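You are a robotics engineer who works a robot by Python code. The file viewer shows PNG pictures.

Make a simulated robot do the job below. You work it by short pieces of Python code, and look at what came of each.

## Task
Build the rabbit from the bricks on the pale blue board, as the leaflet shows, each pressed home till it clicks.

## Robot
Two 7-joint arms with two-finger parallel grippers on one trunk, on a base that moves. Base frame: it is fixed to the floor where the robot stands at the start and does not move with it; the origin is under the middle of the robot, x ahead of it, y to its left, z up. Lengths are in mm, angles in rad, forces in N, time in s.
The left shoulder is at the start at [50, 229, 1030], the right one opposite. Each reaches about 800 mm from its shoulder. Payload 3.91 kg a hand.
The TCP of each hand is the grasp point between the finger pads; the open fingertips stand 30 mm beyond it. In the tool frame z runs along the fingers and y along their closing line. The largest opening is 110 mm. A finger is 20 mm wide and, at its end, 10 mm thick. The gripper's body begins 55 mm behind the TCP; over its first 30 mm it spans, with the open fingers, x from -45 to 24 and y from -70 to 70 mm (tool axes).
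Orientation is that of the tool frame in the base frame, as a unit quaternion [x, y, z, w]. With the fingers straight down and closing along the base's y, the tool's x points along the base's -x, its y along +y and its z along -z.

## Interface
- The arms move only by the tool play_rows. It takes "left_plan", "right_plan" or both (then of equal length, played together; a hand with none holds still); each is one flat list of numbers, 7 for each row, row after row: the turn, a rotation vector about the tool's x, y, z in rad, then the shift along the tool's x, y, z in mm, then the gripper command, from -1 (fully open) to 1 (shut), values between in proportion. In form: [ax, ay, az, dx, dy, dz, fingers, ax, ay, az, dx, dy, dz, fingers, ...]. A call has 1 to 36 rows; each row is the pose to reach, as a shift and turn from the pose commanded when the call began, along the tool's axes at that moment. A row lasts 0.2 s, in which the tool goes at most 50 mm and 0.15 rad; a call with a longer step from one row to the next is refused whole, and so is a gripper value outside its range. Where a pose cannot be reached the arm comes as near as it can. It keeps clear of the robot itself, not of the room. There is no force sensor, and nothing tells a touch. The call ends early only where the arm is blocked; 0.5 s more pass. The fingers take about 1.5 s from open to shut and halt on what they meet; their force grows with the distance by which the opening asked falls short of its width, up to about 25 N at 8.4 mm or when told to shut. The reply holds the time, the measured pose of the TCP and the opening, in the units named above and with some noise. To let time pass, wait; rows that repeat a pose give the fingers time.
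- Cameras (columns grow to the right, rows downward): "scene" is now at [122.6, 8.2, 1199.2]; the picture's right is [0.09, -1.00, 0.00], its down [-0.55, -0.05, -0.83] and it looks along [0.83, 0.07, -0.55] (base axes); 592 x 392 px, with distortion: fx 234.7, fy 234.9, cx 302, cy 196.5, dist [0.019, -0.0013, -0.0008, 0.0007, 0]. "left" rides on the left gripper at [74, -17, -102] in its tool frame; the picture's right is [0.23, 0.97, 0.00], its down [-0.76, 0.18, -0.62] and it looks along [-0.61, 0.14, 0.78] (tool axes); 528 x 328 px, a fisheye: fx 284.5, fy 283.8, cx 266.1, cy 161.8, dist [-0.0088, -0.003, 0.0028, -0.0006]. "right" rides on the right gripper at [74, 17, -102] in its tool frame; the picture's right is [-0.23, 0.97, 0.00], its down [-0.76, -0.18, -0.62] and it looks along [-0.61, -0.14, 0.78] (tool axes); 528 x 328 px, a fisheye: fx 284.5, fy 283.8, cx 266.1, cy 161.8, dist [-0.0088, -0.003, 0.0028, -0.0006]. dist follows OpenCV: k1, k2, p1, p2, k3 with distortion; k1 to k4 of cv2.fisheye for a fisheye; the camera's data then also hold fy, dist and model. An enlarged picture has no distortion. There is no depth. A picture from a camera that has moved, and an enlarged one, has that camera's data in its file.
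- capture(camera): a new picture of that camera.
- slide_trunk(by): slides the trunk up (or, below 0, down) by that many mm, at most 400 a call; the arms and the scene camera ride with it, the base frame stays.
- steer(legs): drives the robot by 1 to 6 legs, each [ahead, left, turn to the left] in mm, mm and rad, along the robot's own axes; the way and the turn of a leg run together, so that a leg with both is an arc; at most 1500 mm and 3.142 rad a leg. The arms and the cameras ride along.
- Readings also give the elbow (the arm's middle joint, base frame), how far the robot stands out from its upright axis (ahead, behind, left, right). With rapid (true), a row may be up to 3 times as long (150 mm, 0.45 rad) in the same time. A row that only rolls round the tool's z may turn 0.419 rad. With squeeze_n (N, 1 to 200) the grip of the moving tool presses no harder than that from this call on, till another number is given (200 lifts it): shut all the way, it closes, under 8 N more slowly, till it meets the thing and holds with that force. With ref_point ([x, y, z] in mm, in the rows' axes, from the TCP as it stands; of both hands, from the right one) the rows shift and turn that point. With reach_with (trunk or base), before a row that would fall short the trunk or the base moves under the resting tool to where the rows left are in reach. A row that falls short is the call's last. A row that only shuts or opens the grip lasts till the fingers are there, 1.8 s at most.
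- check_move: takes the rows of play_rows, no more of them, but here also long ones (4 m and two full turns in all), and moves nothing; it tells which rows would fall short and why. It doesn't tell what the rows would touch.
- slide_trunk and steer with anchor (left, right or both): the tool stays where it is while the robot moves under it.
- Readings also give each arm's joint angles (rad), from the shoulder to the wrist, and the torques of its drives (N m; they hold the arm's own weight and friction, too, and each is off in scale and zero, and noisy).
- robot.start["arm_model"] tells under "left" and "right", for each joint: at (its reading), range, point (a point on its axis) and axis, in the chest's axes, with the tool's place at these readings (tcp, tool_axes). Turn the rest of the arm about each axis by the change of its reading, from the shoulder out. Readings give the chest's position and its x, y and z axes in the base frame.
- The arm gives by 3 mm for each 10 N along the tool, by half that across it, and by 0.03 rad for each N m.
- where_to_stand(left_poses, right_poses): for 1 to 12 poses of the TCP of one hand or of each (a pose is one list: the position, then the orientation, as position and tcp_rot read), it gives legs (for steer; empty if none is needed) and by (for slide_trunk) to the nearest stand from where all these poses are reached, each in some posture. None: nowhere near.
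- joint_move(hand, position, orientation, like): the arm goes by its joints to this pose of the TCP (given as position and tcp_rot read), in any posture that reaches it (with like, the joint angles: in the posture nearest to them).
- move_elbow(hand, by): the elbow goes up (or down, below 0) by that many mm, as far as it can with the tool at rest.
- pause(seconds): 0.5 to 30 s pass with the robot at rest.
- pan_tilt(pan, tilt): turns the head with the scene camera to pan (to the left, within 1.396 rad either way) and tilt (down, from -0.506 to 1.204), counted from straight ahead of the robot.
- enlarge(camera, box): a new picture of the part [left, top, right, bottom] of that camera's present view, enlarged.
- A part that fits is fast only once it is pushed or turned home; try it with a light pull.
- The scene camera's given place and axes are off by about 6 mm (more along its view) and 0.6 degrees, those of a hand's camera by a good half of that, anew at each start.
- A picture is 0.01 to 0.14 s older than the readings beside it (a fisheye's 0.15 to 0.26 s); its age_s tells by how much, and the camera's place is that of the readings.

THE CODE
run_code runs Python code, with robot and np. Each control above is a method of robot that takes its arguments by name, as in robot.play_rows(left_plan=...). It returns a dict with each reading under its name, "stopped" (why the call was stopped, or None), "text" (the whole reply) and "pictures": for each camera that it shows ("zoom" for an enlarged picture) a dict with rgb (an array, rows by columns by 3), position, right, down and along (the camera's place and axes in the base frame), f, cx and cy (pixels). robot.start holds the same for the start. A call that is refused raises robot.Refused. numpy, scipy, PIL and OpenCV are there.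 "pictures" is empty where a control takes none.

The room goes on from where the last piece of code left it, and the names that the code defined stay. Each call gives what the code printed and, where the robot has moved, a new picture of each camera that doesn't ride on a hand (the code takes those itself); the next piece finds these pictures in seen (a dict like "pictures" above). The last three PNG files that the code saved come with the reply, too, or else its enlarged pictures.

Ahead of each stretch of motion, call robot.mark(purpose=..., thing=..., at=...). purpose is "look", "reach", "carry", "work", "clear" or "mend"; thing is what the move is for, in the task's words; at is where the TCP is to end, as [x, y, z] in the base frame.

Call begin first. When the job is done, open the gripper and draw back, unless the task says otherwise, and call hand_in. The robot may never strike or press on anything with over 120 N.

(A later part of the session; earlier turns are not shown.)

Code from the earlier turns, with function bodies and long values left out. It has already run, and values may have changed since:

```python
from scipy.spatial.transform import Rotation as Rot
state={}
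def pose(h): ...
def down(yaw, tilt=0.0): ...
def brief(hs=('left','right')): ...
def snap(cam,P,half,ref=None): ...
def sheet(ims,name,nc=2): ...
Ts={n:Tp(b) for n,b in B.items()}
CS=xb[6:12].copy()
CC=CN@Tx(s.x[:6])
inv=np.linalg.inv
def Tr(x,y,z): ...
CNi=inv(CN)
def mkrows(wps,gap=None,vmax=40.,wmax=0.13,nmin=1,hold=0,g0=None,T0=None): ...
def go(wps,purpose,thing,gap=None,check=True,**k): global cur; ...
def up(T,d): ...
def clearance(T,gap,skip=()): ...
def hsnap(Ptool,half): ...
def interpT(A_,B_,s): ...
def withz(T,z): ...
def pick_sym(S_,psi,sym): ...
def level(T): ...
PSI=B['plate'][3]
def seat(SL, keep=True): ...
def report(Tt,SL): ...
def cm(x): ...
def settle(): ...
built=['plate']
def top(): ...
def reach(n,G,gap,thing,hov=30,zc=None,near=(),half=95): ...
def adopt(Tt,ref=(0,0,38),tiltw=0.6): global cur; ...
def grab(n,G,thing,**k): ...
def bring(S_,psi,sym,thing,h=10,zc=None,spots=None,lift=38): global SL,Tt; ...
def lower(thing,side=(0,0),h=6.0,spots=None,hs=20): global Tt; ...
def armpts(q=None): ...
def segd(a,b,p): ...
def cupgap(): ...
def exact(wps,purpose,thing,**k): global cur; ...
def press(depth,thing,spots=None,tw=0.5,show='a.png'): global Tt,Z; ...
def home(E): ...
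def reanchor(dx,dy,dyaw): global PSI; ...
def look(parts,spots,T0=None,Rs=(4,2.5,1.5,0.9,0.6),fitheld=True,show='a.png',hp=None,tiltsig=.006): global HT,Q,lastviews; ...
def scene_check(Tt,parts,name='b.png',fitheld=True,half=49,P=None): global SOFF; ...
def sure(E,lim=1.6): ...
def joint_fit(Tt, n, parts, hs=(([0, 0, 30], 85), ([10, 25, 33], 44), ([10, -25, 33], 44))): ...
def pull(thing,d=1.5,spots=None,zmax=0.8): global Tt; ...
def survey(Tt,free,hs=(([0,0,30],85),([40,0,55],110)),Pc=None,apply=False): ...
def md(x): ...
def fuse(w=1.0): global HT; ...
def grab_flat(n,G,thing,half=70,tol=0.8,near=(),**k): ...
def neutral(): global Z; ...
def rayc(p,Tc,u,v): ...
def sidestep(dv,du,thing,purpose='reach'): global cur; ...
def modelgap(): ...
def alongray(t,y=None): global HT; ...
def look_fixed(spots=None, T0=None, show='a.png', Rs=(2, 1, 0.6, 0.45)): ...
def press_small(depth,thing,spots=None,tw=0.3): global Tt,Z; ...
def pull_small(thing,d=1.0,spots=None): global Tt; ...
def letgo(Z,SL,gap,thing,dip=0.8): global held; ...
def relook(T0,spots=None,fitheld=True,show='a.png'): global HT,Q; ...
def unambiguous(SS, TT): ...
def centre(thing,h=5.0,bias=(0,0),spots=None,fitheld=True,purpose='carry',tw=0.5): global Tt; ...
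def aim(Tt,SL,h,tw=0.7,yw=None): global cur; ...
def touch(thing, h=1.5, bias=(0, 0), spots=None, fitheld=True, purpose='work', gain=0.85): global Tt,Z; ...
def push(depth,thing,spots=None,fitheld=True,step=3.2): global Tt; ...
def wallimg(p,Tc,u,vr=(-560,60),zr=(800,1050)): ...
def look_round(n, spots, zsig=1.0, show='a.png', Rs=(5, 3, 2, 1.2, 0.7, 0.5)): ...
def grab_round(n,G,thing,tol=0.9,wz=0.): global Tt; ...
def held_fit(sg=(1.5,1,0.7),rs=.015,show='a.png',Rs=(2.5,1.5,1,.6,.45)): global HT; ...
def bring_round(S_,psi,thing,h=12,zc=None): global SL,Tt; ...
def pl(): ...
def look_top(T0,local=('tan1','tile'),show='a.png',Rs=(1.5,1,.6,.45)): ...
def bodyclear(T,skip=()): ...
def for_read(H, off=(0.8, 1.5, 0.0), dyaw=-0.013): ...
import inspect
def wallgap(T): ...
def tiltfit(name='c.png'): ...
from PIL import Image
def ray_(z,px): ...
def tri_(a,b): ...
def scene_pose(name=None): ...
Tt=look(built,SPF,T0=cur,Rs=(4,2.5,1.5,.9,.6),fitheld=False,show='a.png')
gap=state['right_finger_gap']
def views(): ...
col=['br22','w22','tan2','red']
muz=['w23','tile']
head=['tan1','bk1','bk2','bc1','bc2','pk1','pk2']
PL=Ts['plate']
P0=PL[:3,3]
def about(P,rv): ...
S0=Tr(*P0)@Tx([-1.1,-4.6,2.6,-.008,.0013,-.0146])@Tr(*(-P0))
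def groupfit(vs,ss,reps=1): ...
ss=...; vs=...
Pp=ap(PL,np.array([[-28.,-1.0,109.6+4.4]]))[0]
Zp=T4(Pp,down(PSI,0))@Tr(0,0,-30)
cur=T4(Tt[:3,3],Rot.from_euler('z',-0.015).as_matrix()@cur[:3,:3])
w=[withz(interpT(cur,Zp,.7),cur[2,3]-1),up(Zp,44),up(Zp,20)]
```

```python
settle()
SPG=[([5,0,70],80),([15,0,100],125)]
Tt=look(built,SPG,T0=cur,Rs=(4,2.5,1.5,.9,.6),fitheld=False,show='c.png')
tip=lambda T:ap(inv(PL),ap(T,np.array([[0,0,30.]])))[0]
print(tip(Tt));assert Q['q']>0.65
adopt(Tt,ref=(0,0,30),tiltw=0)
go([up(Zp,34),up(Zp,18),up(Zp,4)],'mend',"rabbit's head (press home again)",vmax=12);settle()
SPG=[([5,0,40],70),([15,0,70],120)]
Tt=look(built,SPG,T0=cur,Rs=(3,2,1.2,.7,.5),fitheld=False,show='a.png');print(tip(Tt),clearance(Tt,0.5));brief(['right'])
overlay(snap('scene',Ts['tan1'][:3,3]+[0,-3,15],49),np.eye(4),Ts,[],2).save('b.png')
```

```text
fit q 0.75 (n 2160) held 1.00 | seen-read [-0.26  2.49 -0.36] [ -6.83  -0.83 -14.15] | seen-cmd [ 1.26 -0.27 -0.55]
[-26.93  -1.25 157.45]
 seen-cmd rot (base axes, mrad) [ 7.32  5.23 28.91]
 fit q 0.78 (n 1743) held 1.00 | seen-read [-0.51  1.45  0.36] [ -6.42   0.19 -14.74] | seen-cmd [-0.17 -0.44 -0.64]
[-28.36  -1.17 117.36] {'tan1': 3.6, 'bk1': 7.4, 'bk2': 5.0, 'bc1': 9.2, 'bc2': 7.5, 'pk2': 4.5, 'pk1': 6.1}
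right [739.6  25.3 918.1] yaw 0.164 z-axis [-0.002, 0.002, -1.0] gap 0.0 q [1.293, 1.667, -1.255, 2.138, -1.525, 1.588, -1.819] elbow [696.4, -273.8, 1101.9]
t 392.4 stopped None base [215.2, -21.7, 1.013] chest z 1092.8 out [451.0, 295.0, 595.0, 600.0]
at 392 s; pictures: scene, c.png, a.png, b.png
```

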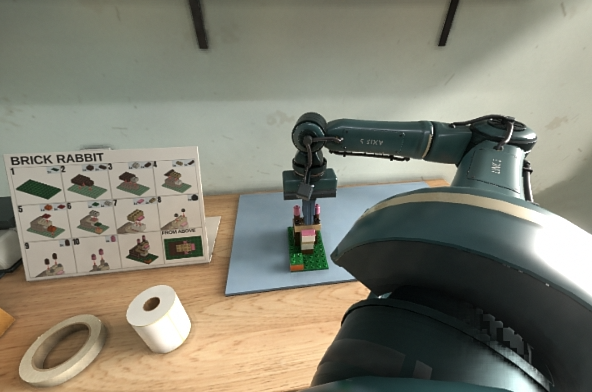

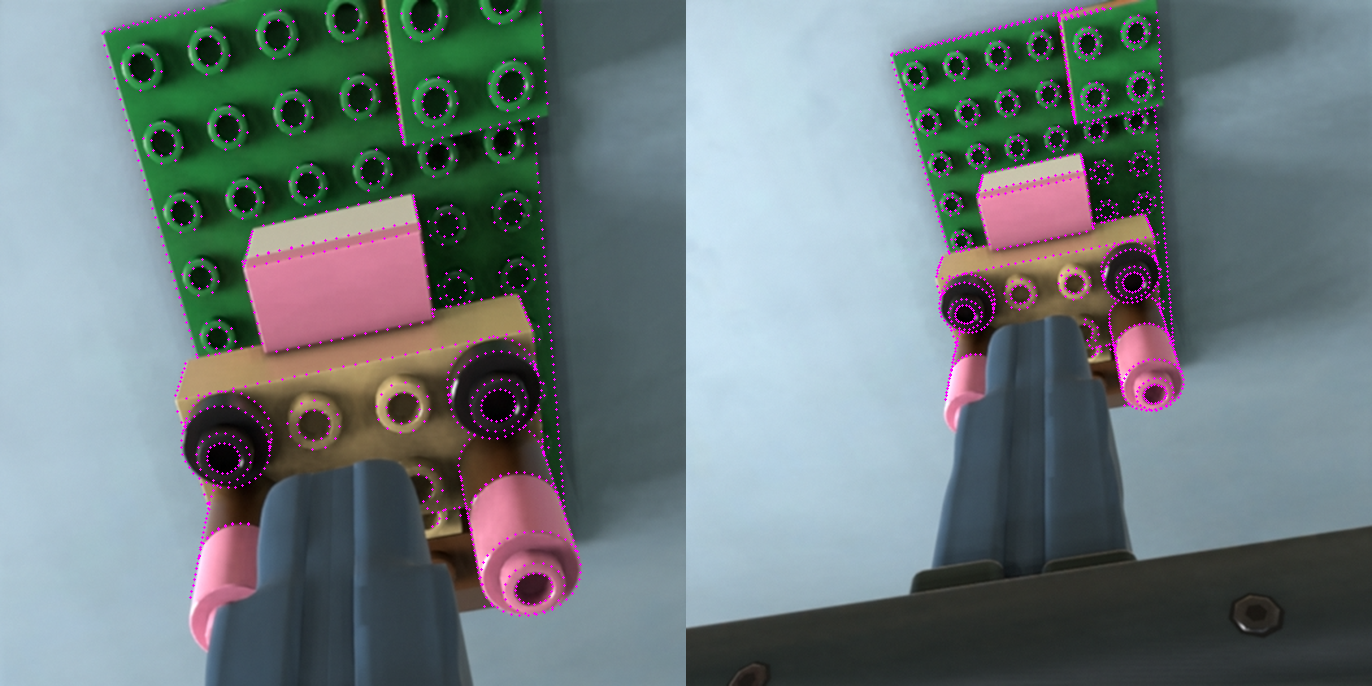

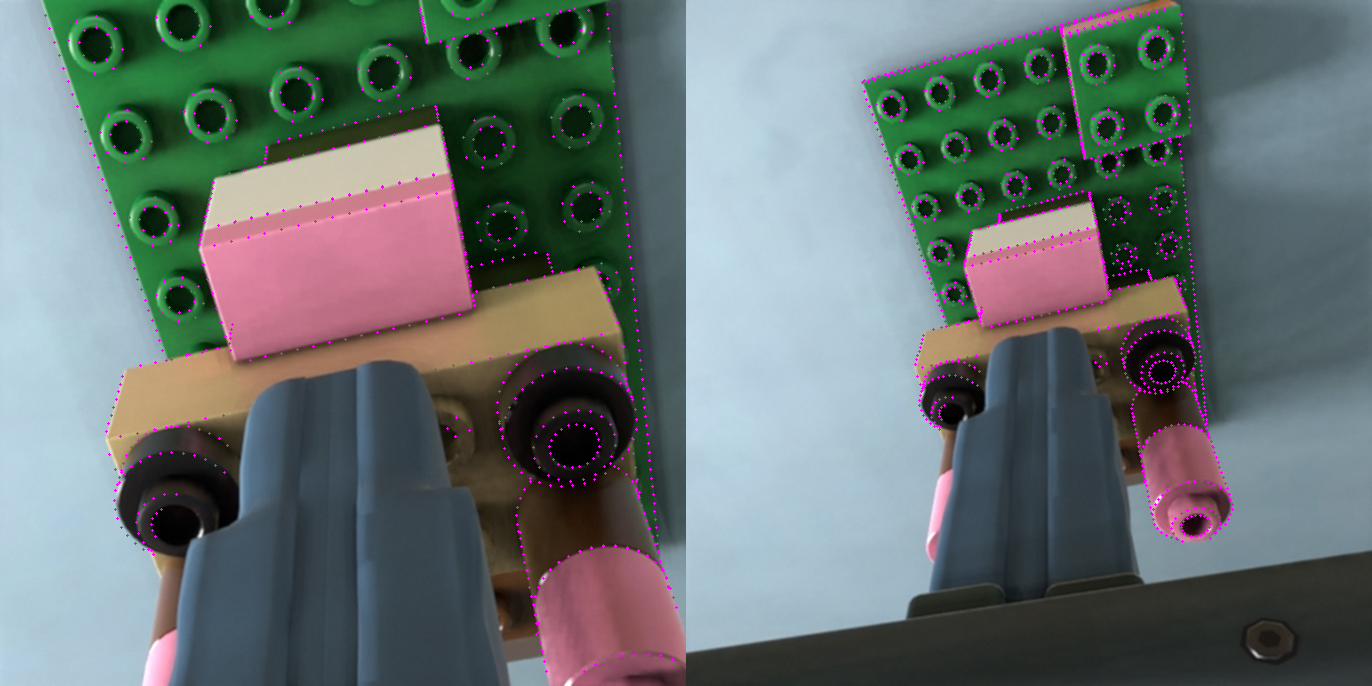

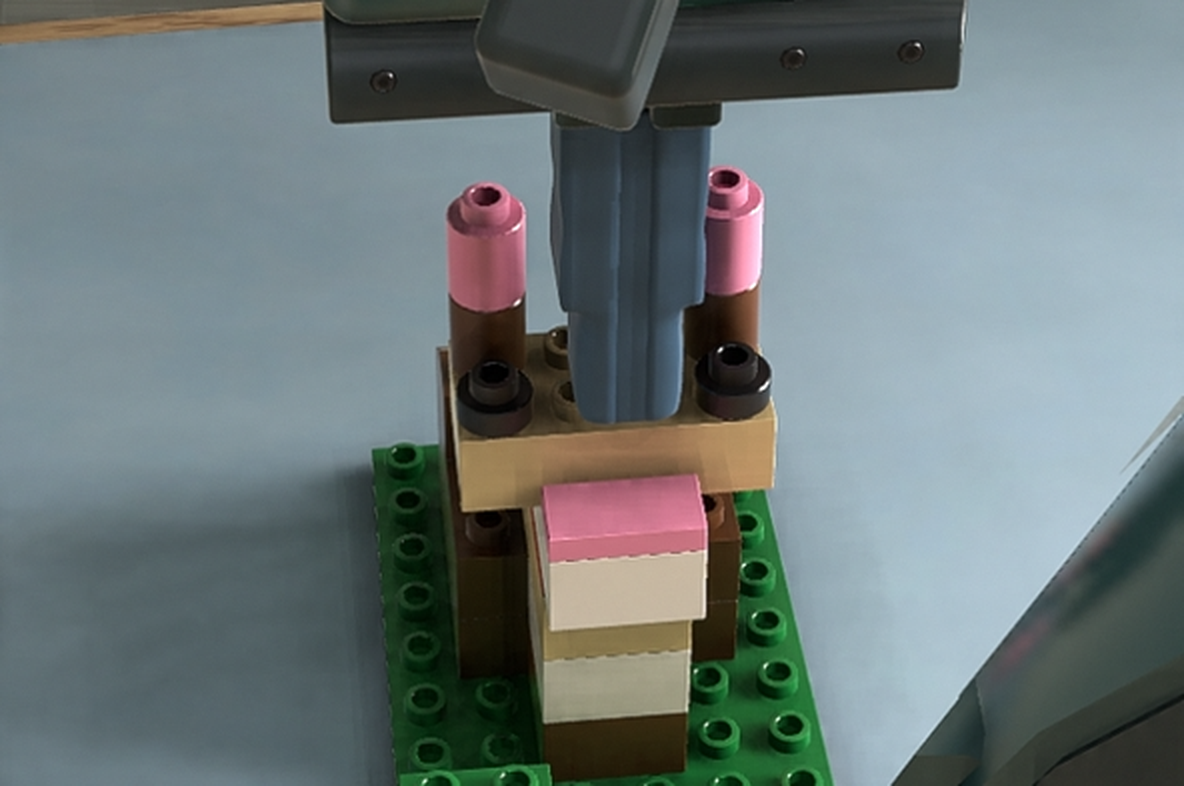

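```python
cur=Tt.copy();Z=up(Tt,-(tip(Tt)[2]-114.0))
exact([up(Z,h_) for h_ in(0.5,-2.5,-5.2,-7.5)],'mend',"rabbit's head (press home again)");settle();print(state['right_joint torques'])
Tt=look(built,SPG,T0=Z,Rs=(3,2,1.2,.7,.5),fitheld=False,show='a.png');print(tip(Tt));gap=state['right_finger_gap']
vs,ss=views();groupfit(vs,ss)
overlay(ss[0],np.eye(4),Ts,[],2).save('b.png')
```

```text
[-0.71, 1.81, 0.3, 0.02, -0.12, -0.6, -0.05]
 fit q 0.79 (n 1728) held 1.00 | seen-read [-0.    2.16 -0.87] [ -4.71   4.46 -16.18] | seen-cmd [-0.11  0.67  7.94]
[-28.15  -0.59 114.44]
neck [ 0.18 -0.03 -0.1 ] roll mrad -2.7
muzzle [ 0.46  0.22 -0.8 ] roll mrad -4.4
head [ 0.57  0.72 -0.66] roll mrad 0.8
 base group: hand seen-read [  1.07   7.05 -16.45] scene rot [ -0.17   1.8  -12.39] q 0.83
at 394 s; pictures: scene, a.png, b.png
```

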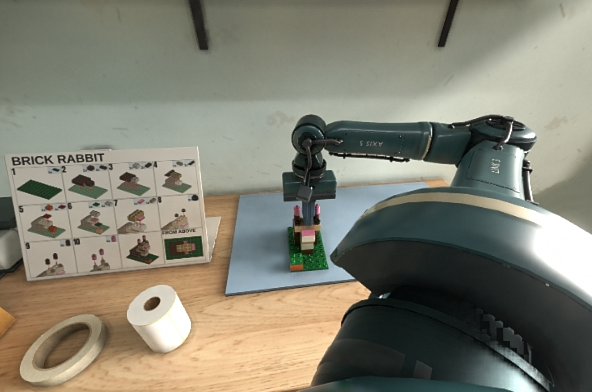

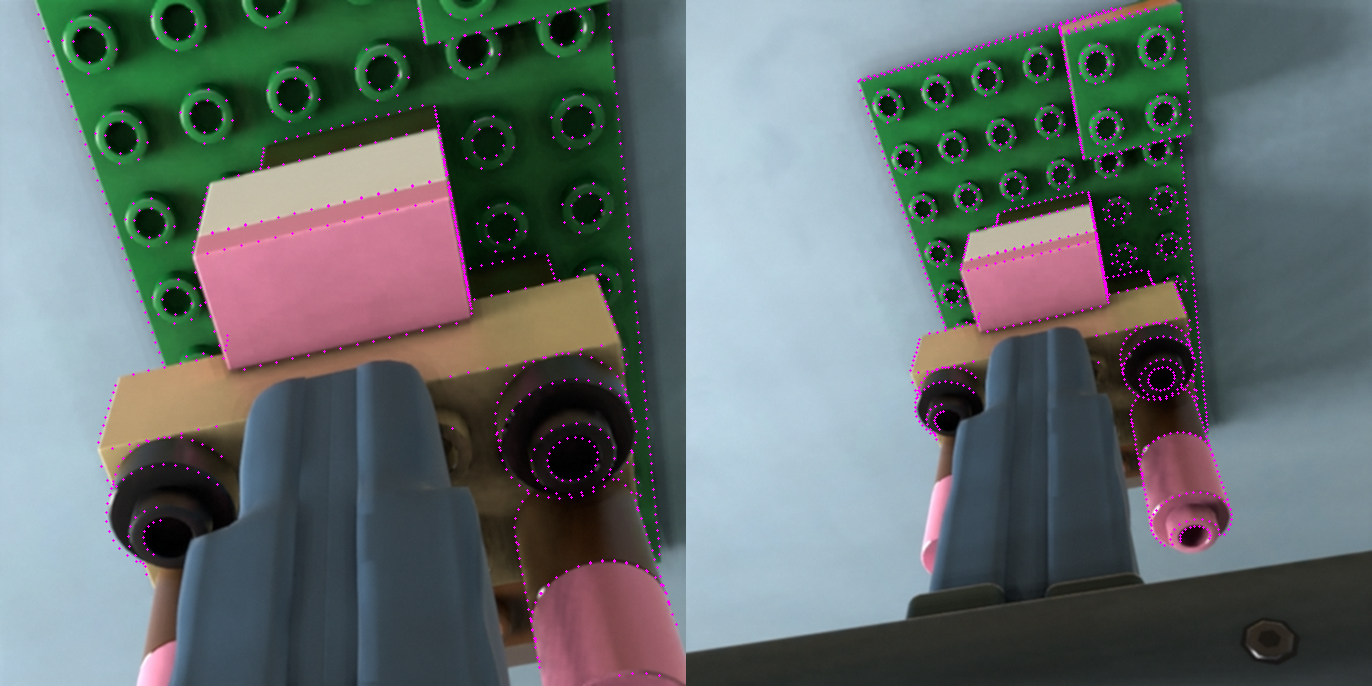

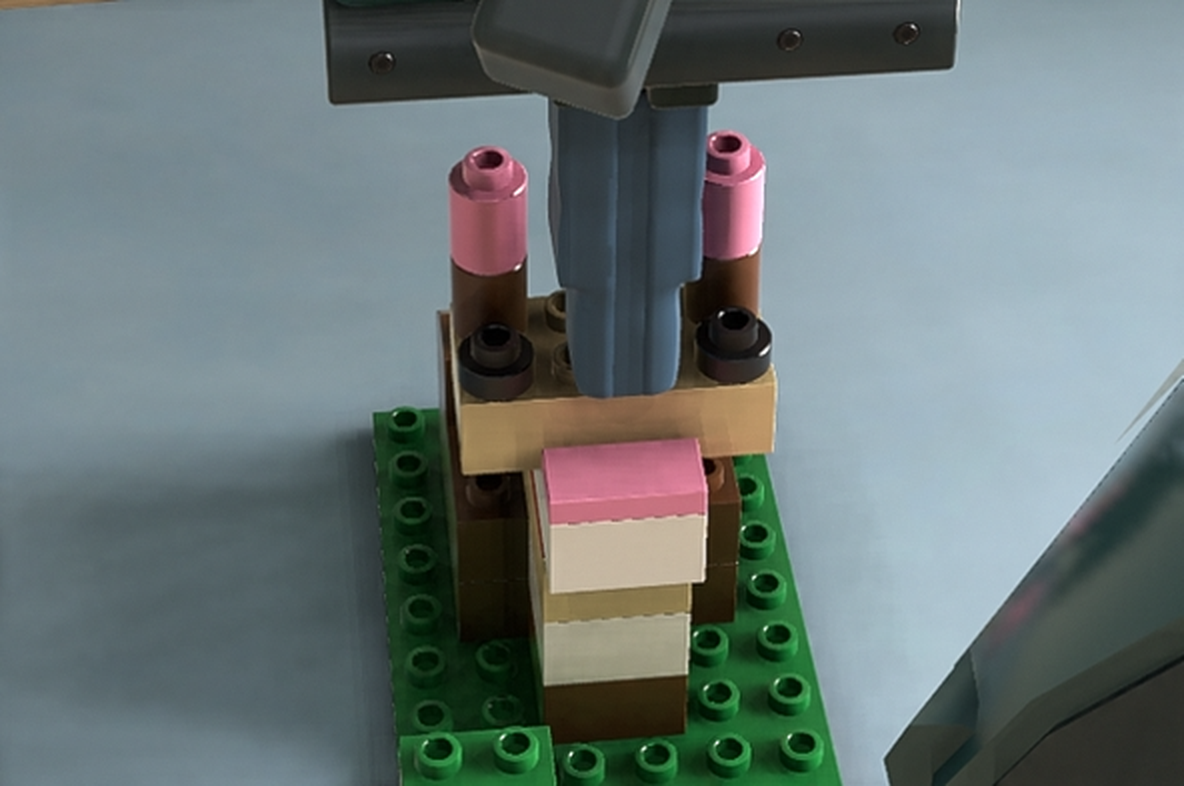

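```python
go([up(Z,0),up(Z,25),up(Z,56)],'clear',"rabbit's head",vmax=15);settle();brief(['right'])
SPG=[([5,0,80],80),([15,0,110],125)]
Tt=look(built,SPG,T0=cur,Rs=(3,2,1.2,.7,.5),fitheld=False,show='a.png');print(tip(Tt));gap=state['right_finger_gap']
vs,ss=views();groupfit(vs,ss)
_=survey(Tt,['pk1','pk2','bc1','bc2','bk1','bk2','tan1','tile','w23','grn','org','slope'],hs=SPG,Pc=Ts['tan1'][:3,3]-[0,0,25])
overlay(ss[0],np.eye(4),Ts,[],2).save('b.png')
```

```text
right [740.6  24.1 967.8] yaw 0.164 z-axis [-0.002, 0.002, -1.0] gap 0.0 q [1.354, 1.642, -1.131, 2.11, -1.438, 1.754, -1.812] elbow [696.5, -269.4, 1101.7]
t 396.5 stopped None base [215.2, -21.7, 1.013] chest z 1093.1 out [451.0, 295.0, 595.0, 600.0]
 fit q 0.75 (n 2222) held 1.00 | seen-read [-0.04  3.12  0.35] [ -3.71   1.25 -13.65] | seen-cmd [ 1.03  0.29 -1.29]
[-27.33  -1.13 168.71]
neck [0.06 0.01 0.05] roll mrad -2.2
muzzle [ 0.34  0.25 -0.62] roll mrad -2.2
head [ 0.4   0.68 -0.41] roll mrad 0.4
 base group: hand seen-read [  1.96   3.5  -13.41] scene rot [ -0.15   2.57 -12.31] q 0.82
  pk1 [ 0.68  0.65 -0.67] [(101, 0.14, 0.88), (99, 0.19, 0.77), (109, 0.12, 0.85)]
  pk2 [ 0.54  0.97 -0.26] [(17, 0.06, 0.88), (19, 0.14, 0.74), (97, 0.12, 0.89)]
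  bc1 [ 0.58  0.73 -0.18] [(38, 0.08, 0.95), (42, 0.1, 0.9), (47, 0.18, 0.83)]
  bc2 [ 0.74  0.86 -0.18] [(25, 0.13, 0.92), (25, 0.21, 0.8), (53, 0.16, 0.7)]
  bk1 [ 0.68  0.81 -0.91] [(84, 0.13, 0.82), (81, 0.24, 0.64), (92, 0.23, 0.6)]
  bk2 [ 0.4   0.66 -0.48] [(81, 0.16, 0.74), (85, 0.23, 0.59), (93, 0.27, 0.56)]
  tan1 [ 0.46  0.71 -0.57] [(135, 0.09, 0.88), (138, 0.19, 0.73), (165, 0.14, 0.76)]
  tile [ 0.46  0.35 -0.88] [(49, 0.1, 0.98), (50, 0.17, 0.9), (56, 0.1, 0.91)]
  w23 [ 0.39  0.37 -0.32] [(28, 0.15, 0.96), (28, 0.23, 0.86), (39, 0.04, 1.0)]
  grn [ 0.27  0.13 -0.44] [(88, 0.07, 0.95), (120, 0.12, 0.87), (152, 0.1, 0.88)]
  org [0.25 0.04 0.19] [(15, 0.07, 1.0)]
  slope [-0.26  0.15  0.11] [(14, 0.14, 0.93), (14, 0.06, 0.86), (5, 0.06, 0.8)]
at 397 s; pictures: scene, a.png, b.png
```

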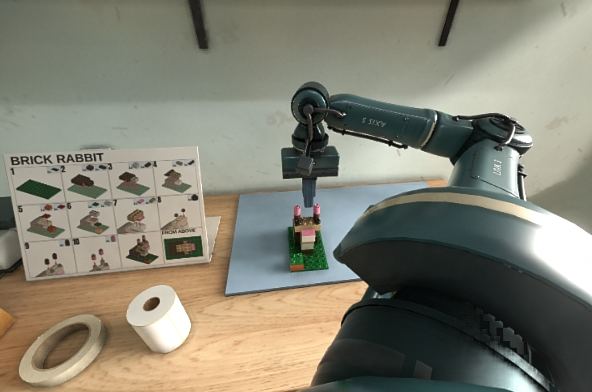

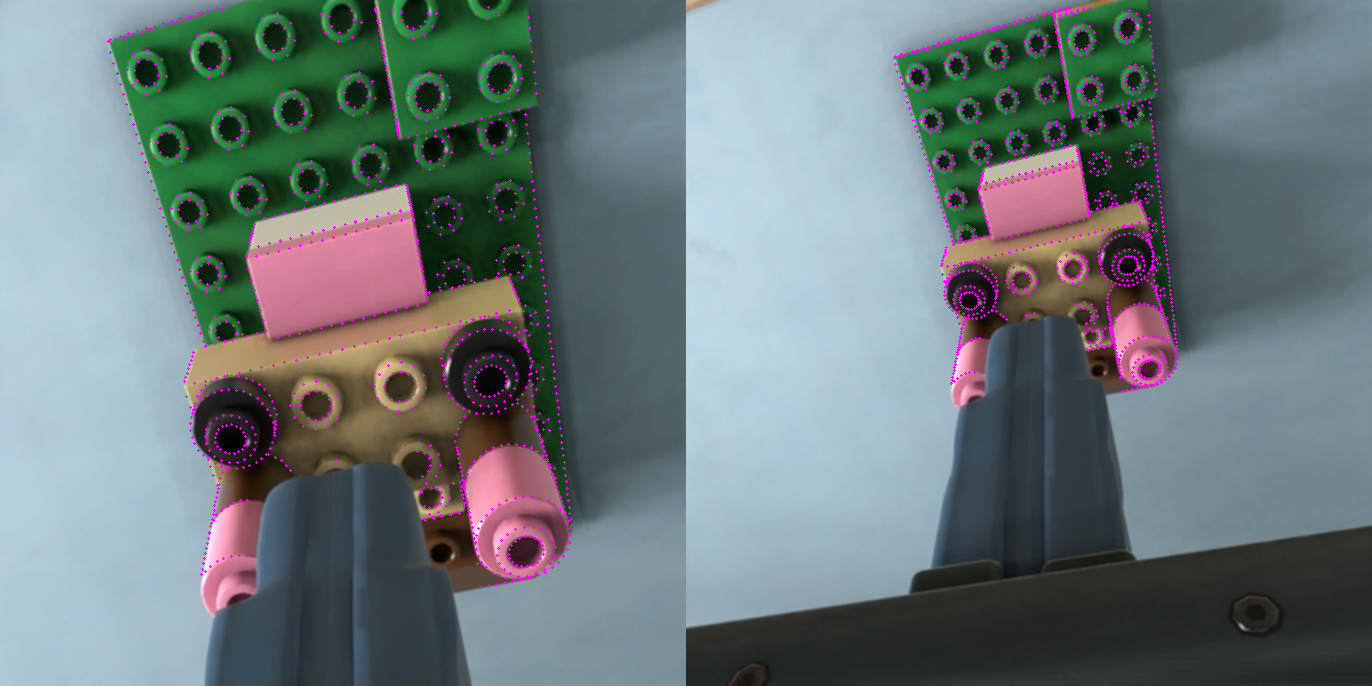

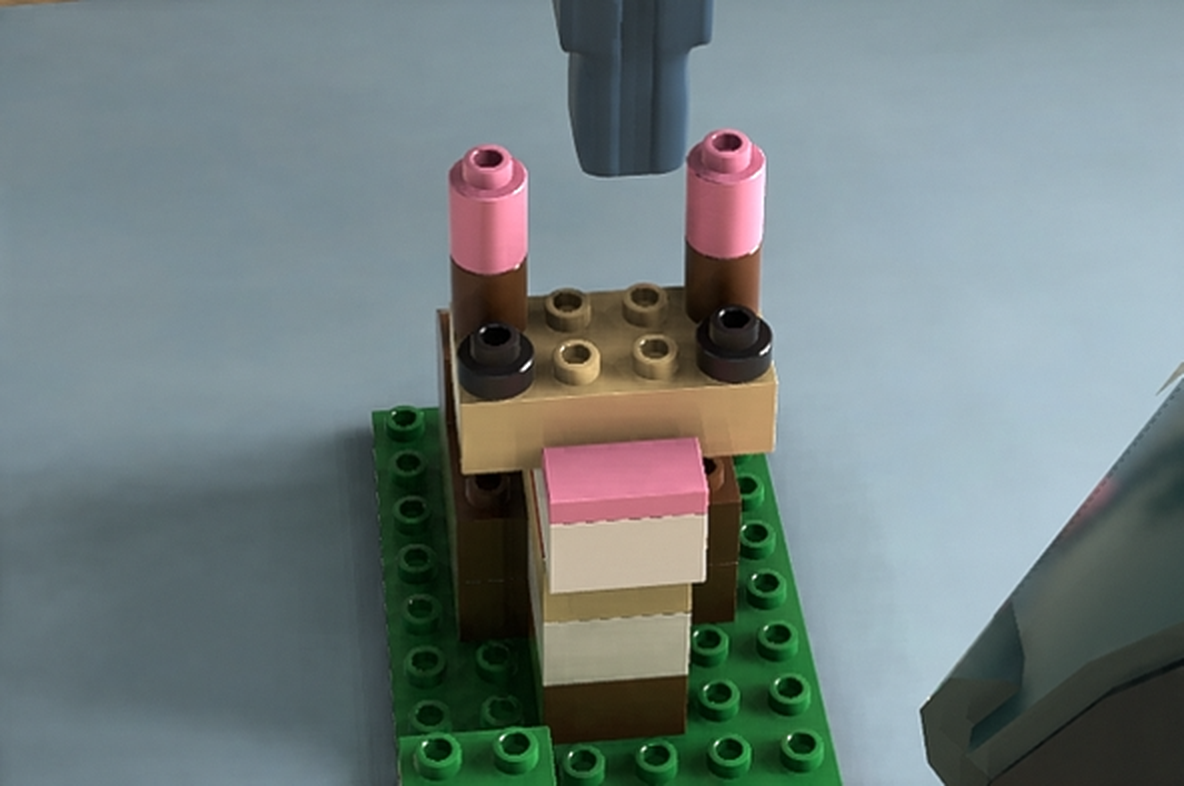

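```python
E_=T4([745,-140,1000],cur[:3,:3])
w=[Tr(0,-8,14)@cur,E_]
go(w,'clear','finished rabbit',gap=110,g0=1,hold=2);settle();brief(['left','right']);print(modelgap(),cupgap())
overlay(snap('scene',Ts['plate'][:3,3]+[-15,-3,70],70),np.eye(4),Ts,[],2).save('a.png')
p=robot.capture(camera='right')['pictures']['right'];Image.fromarray(p['rgb']).resize((1056,656),Image.LANCZOS).save('b.png')
p=robot.capture(camera='scene')['pictures']['scene'];Image.fromarray(p['rgb']).resize((1184,784),Image.LANCZOS).save('c.png')
```

```text
left [  36.3  501.8 1036.1] yaw -2.170 z-axis [-0.001, 0.002, -1.0] gap 110.1 q [2.239, 1.48, -1.834, 1.911, -1.377, 1.929, 0.415] elbow [-190.8, 337.3, 1119.5]
right [ 741.4 -141.7 1000.7] yaw 0.166 z-axis [0.001, 0.006, -1.0] gap 110.1 q [1.349, 2.231, -1.115, 2.164, -1.299, 1.717, -2.309] elbow [566.4, -381.6, 1140.0]
t 398.9 stopped None base [215.2, -21.7, 1.013] chest z 1093.0 out [451.0, 295.0, 595.0, 563.0]
249 210
at 399 s; pictures: scene, a.png, b.png, c.png
```

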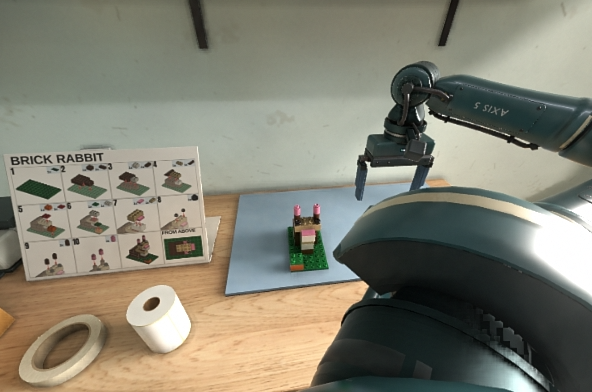

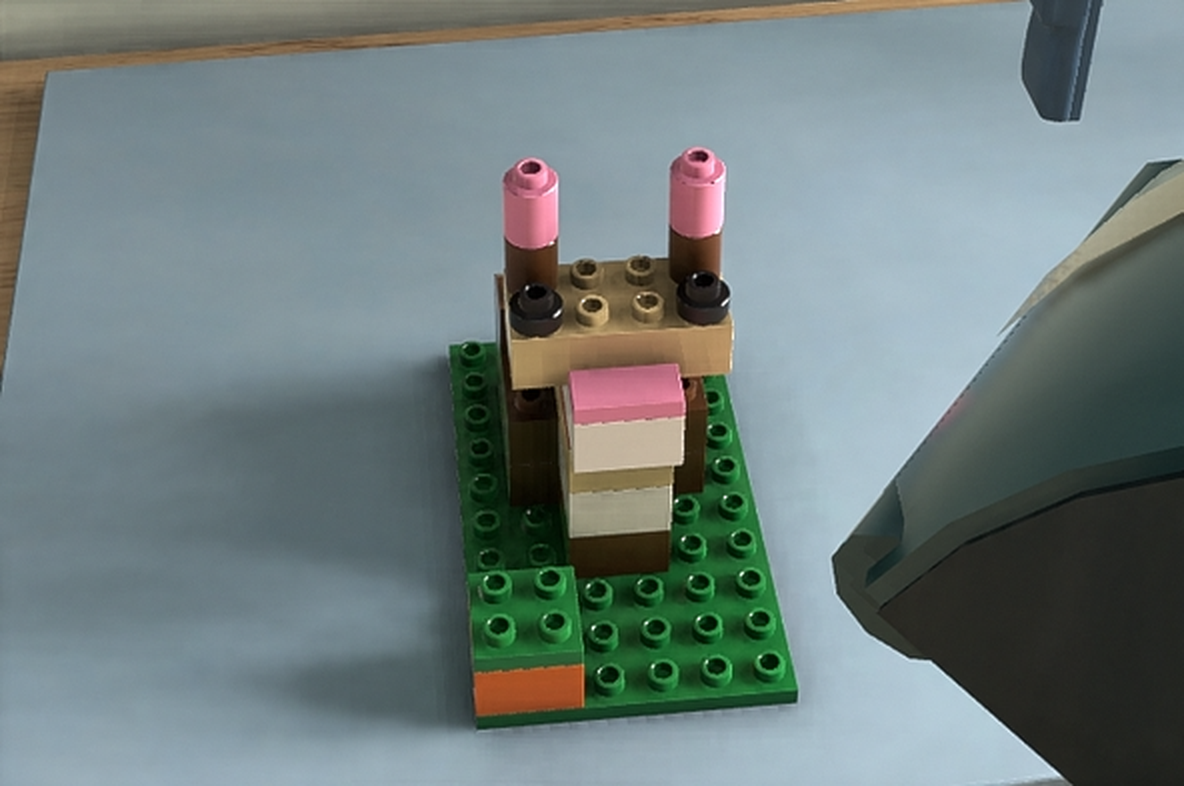

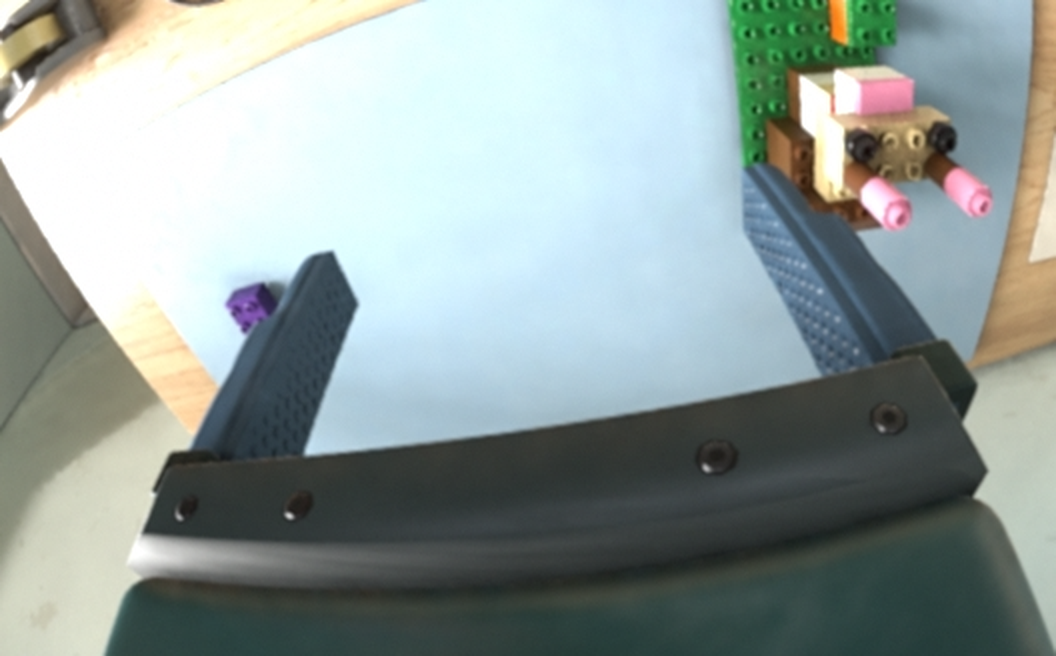

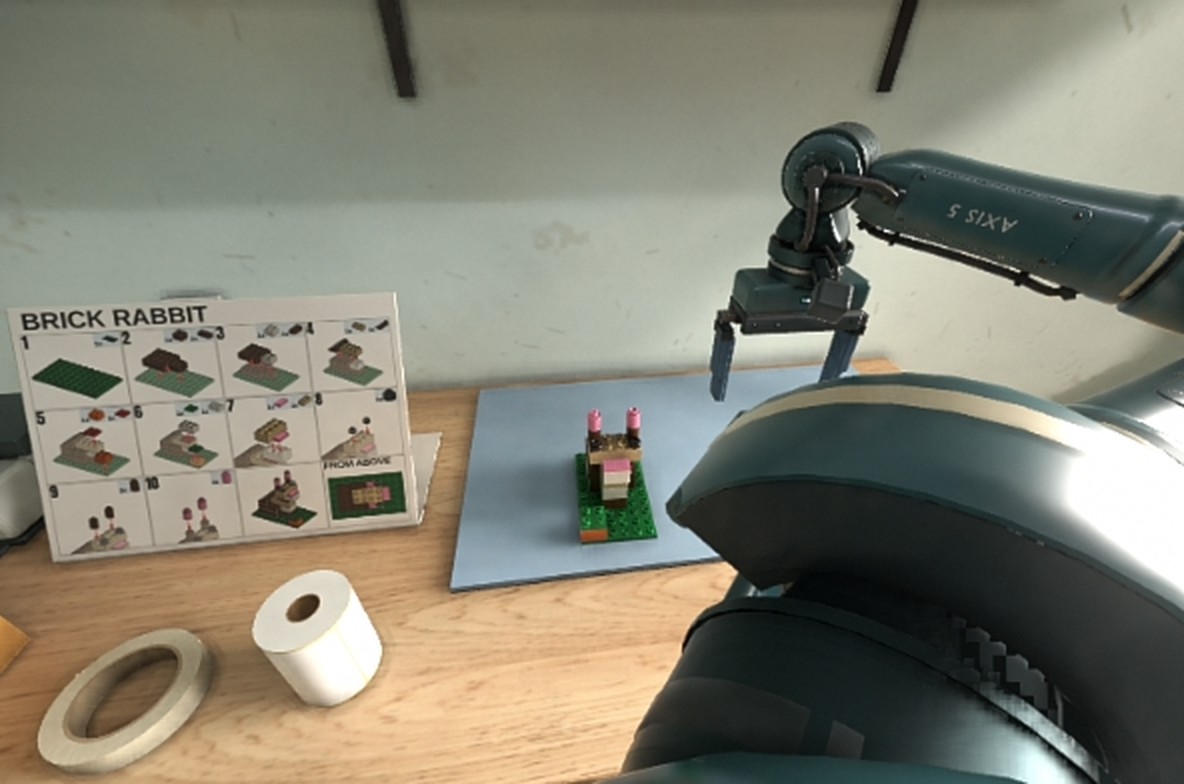

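Request:
hand_in()

```text
Handed in.
```

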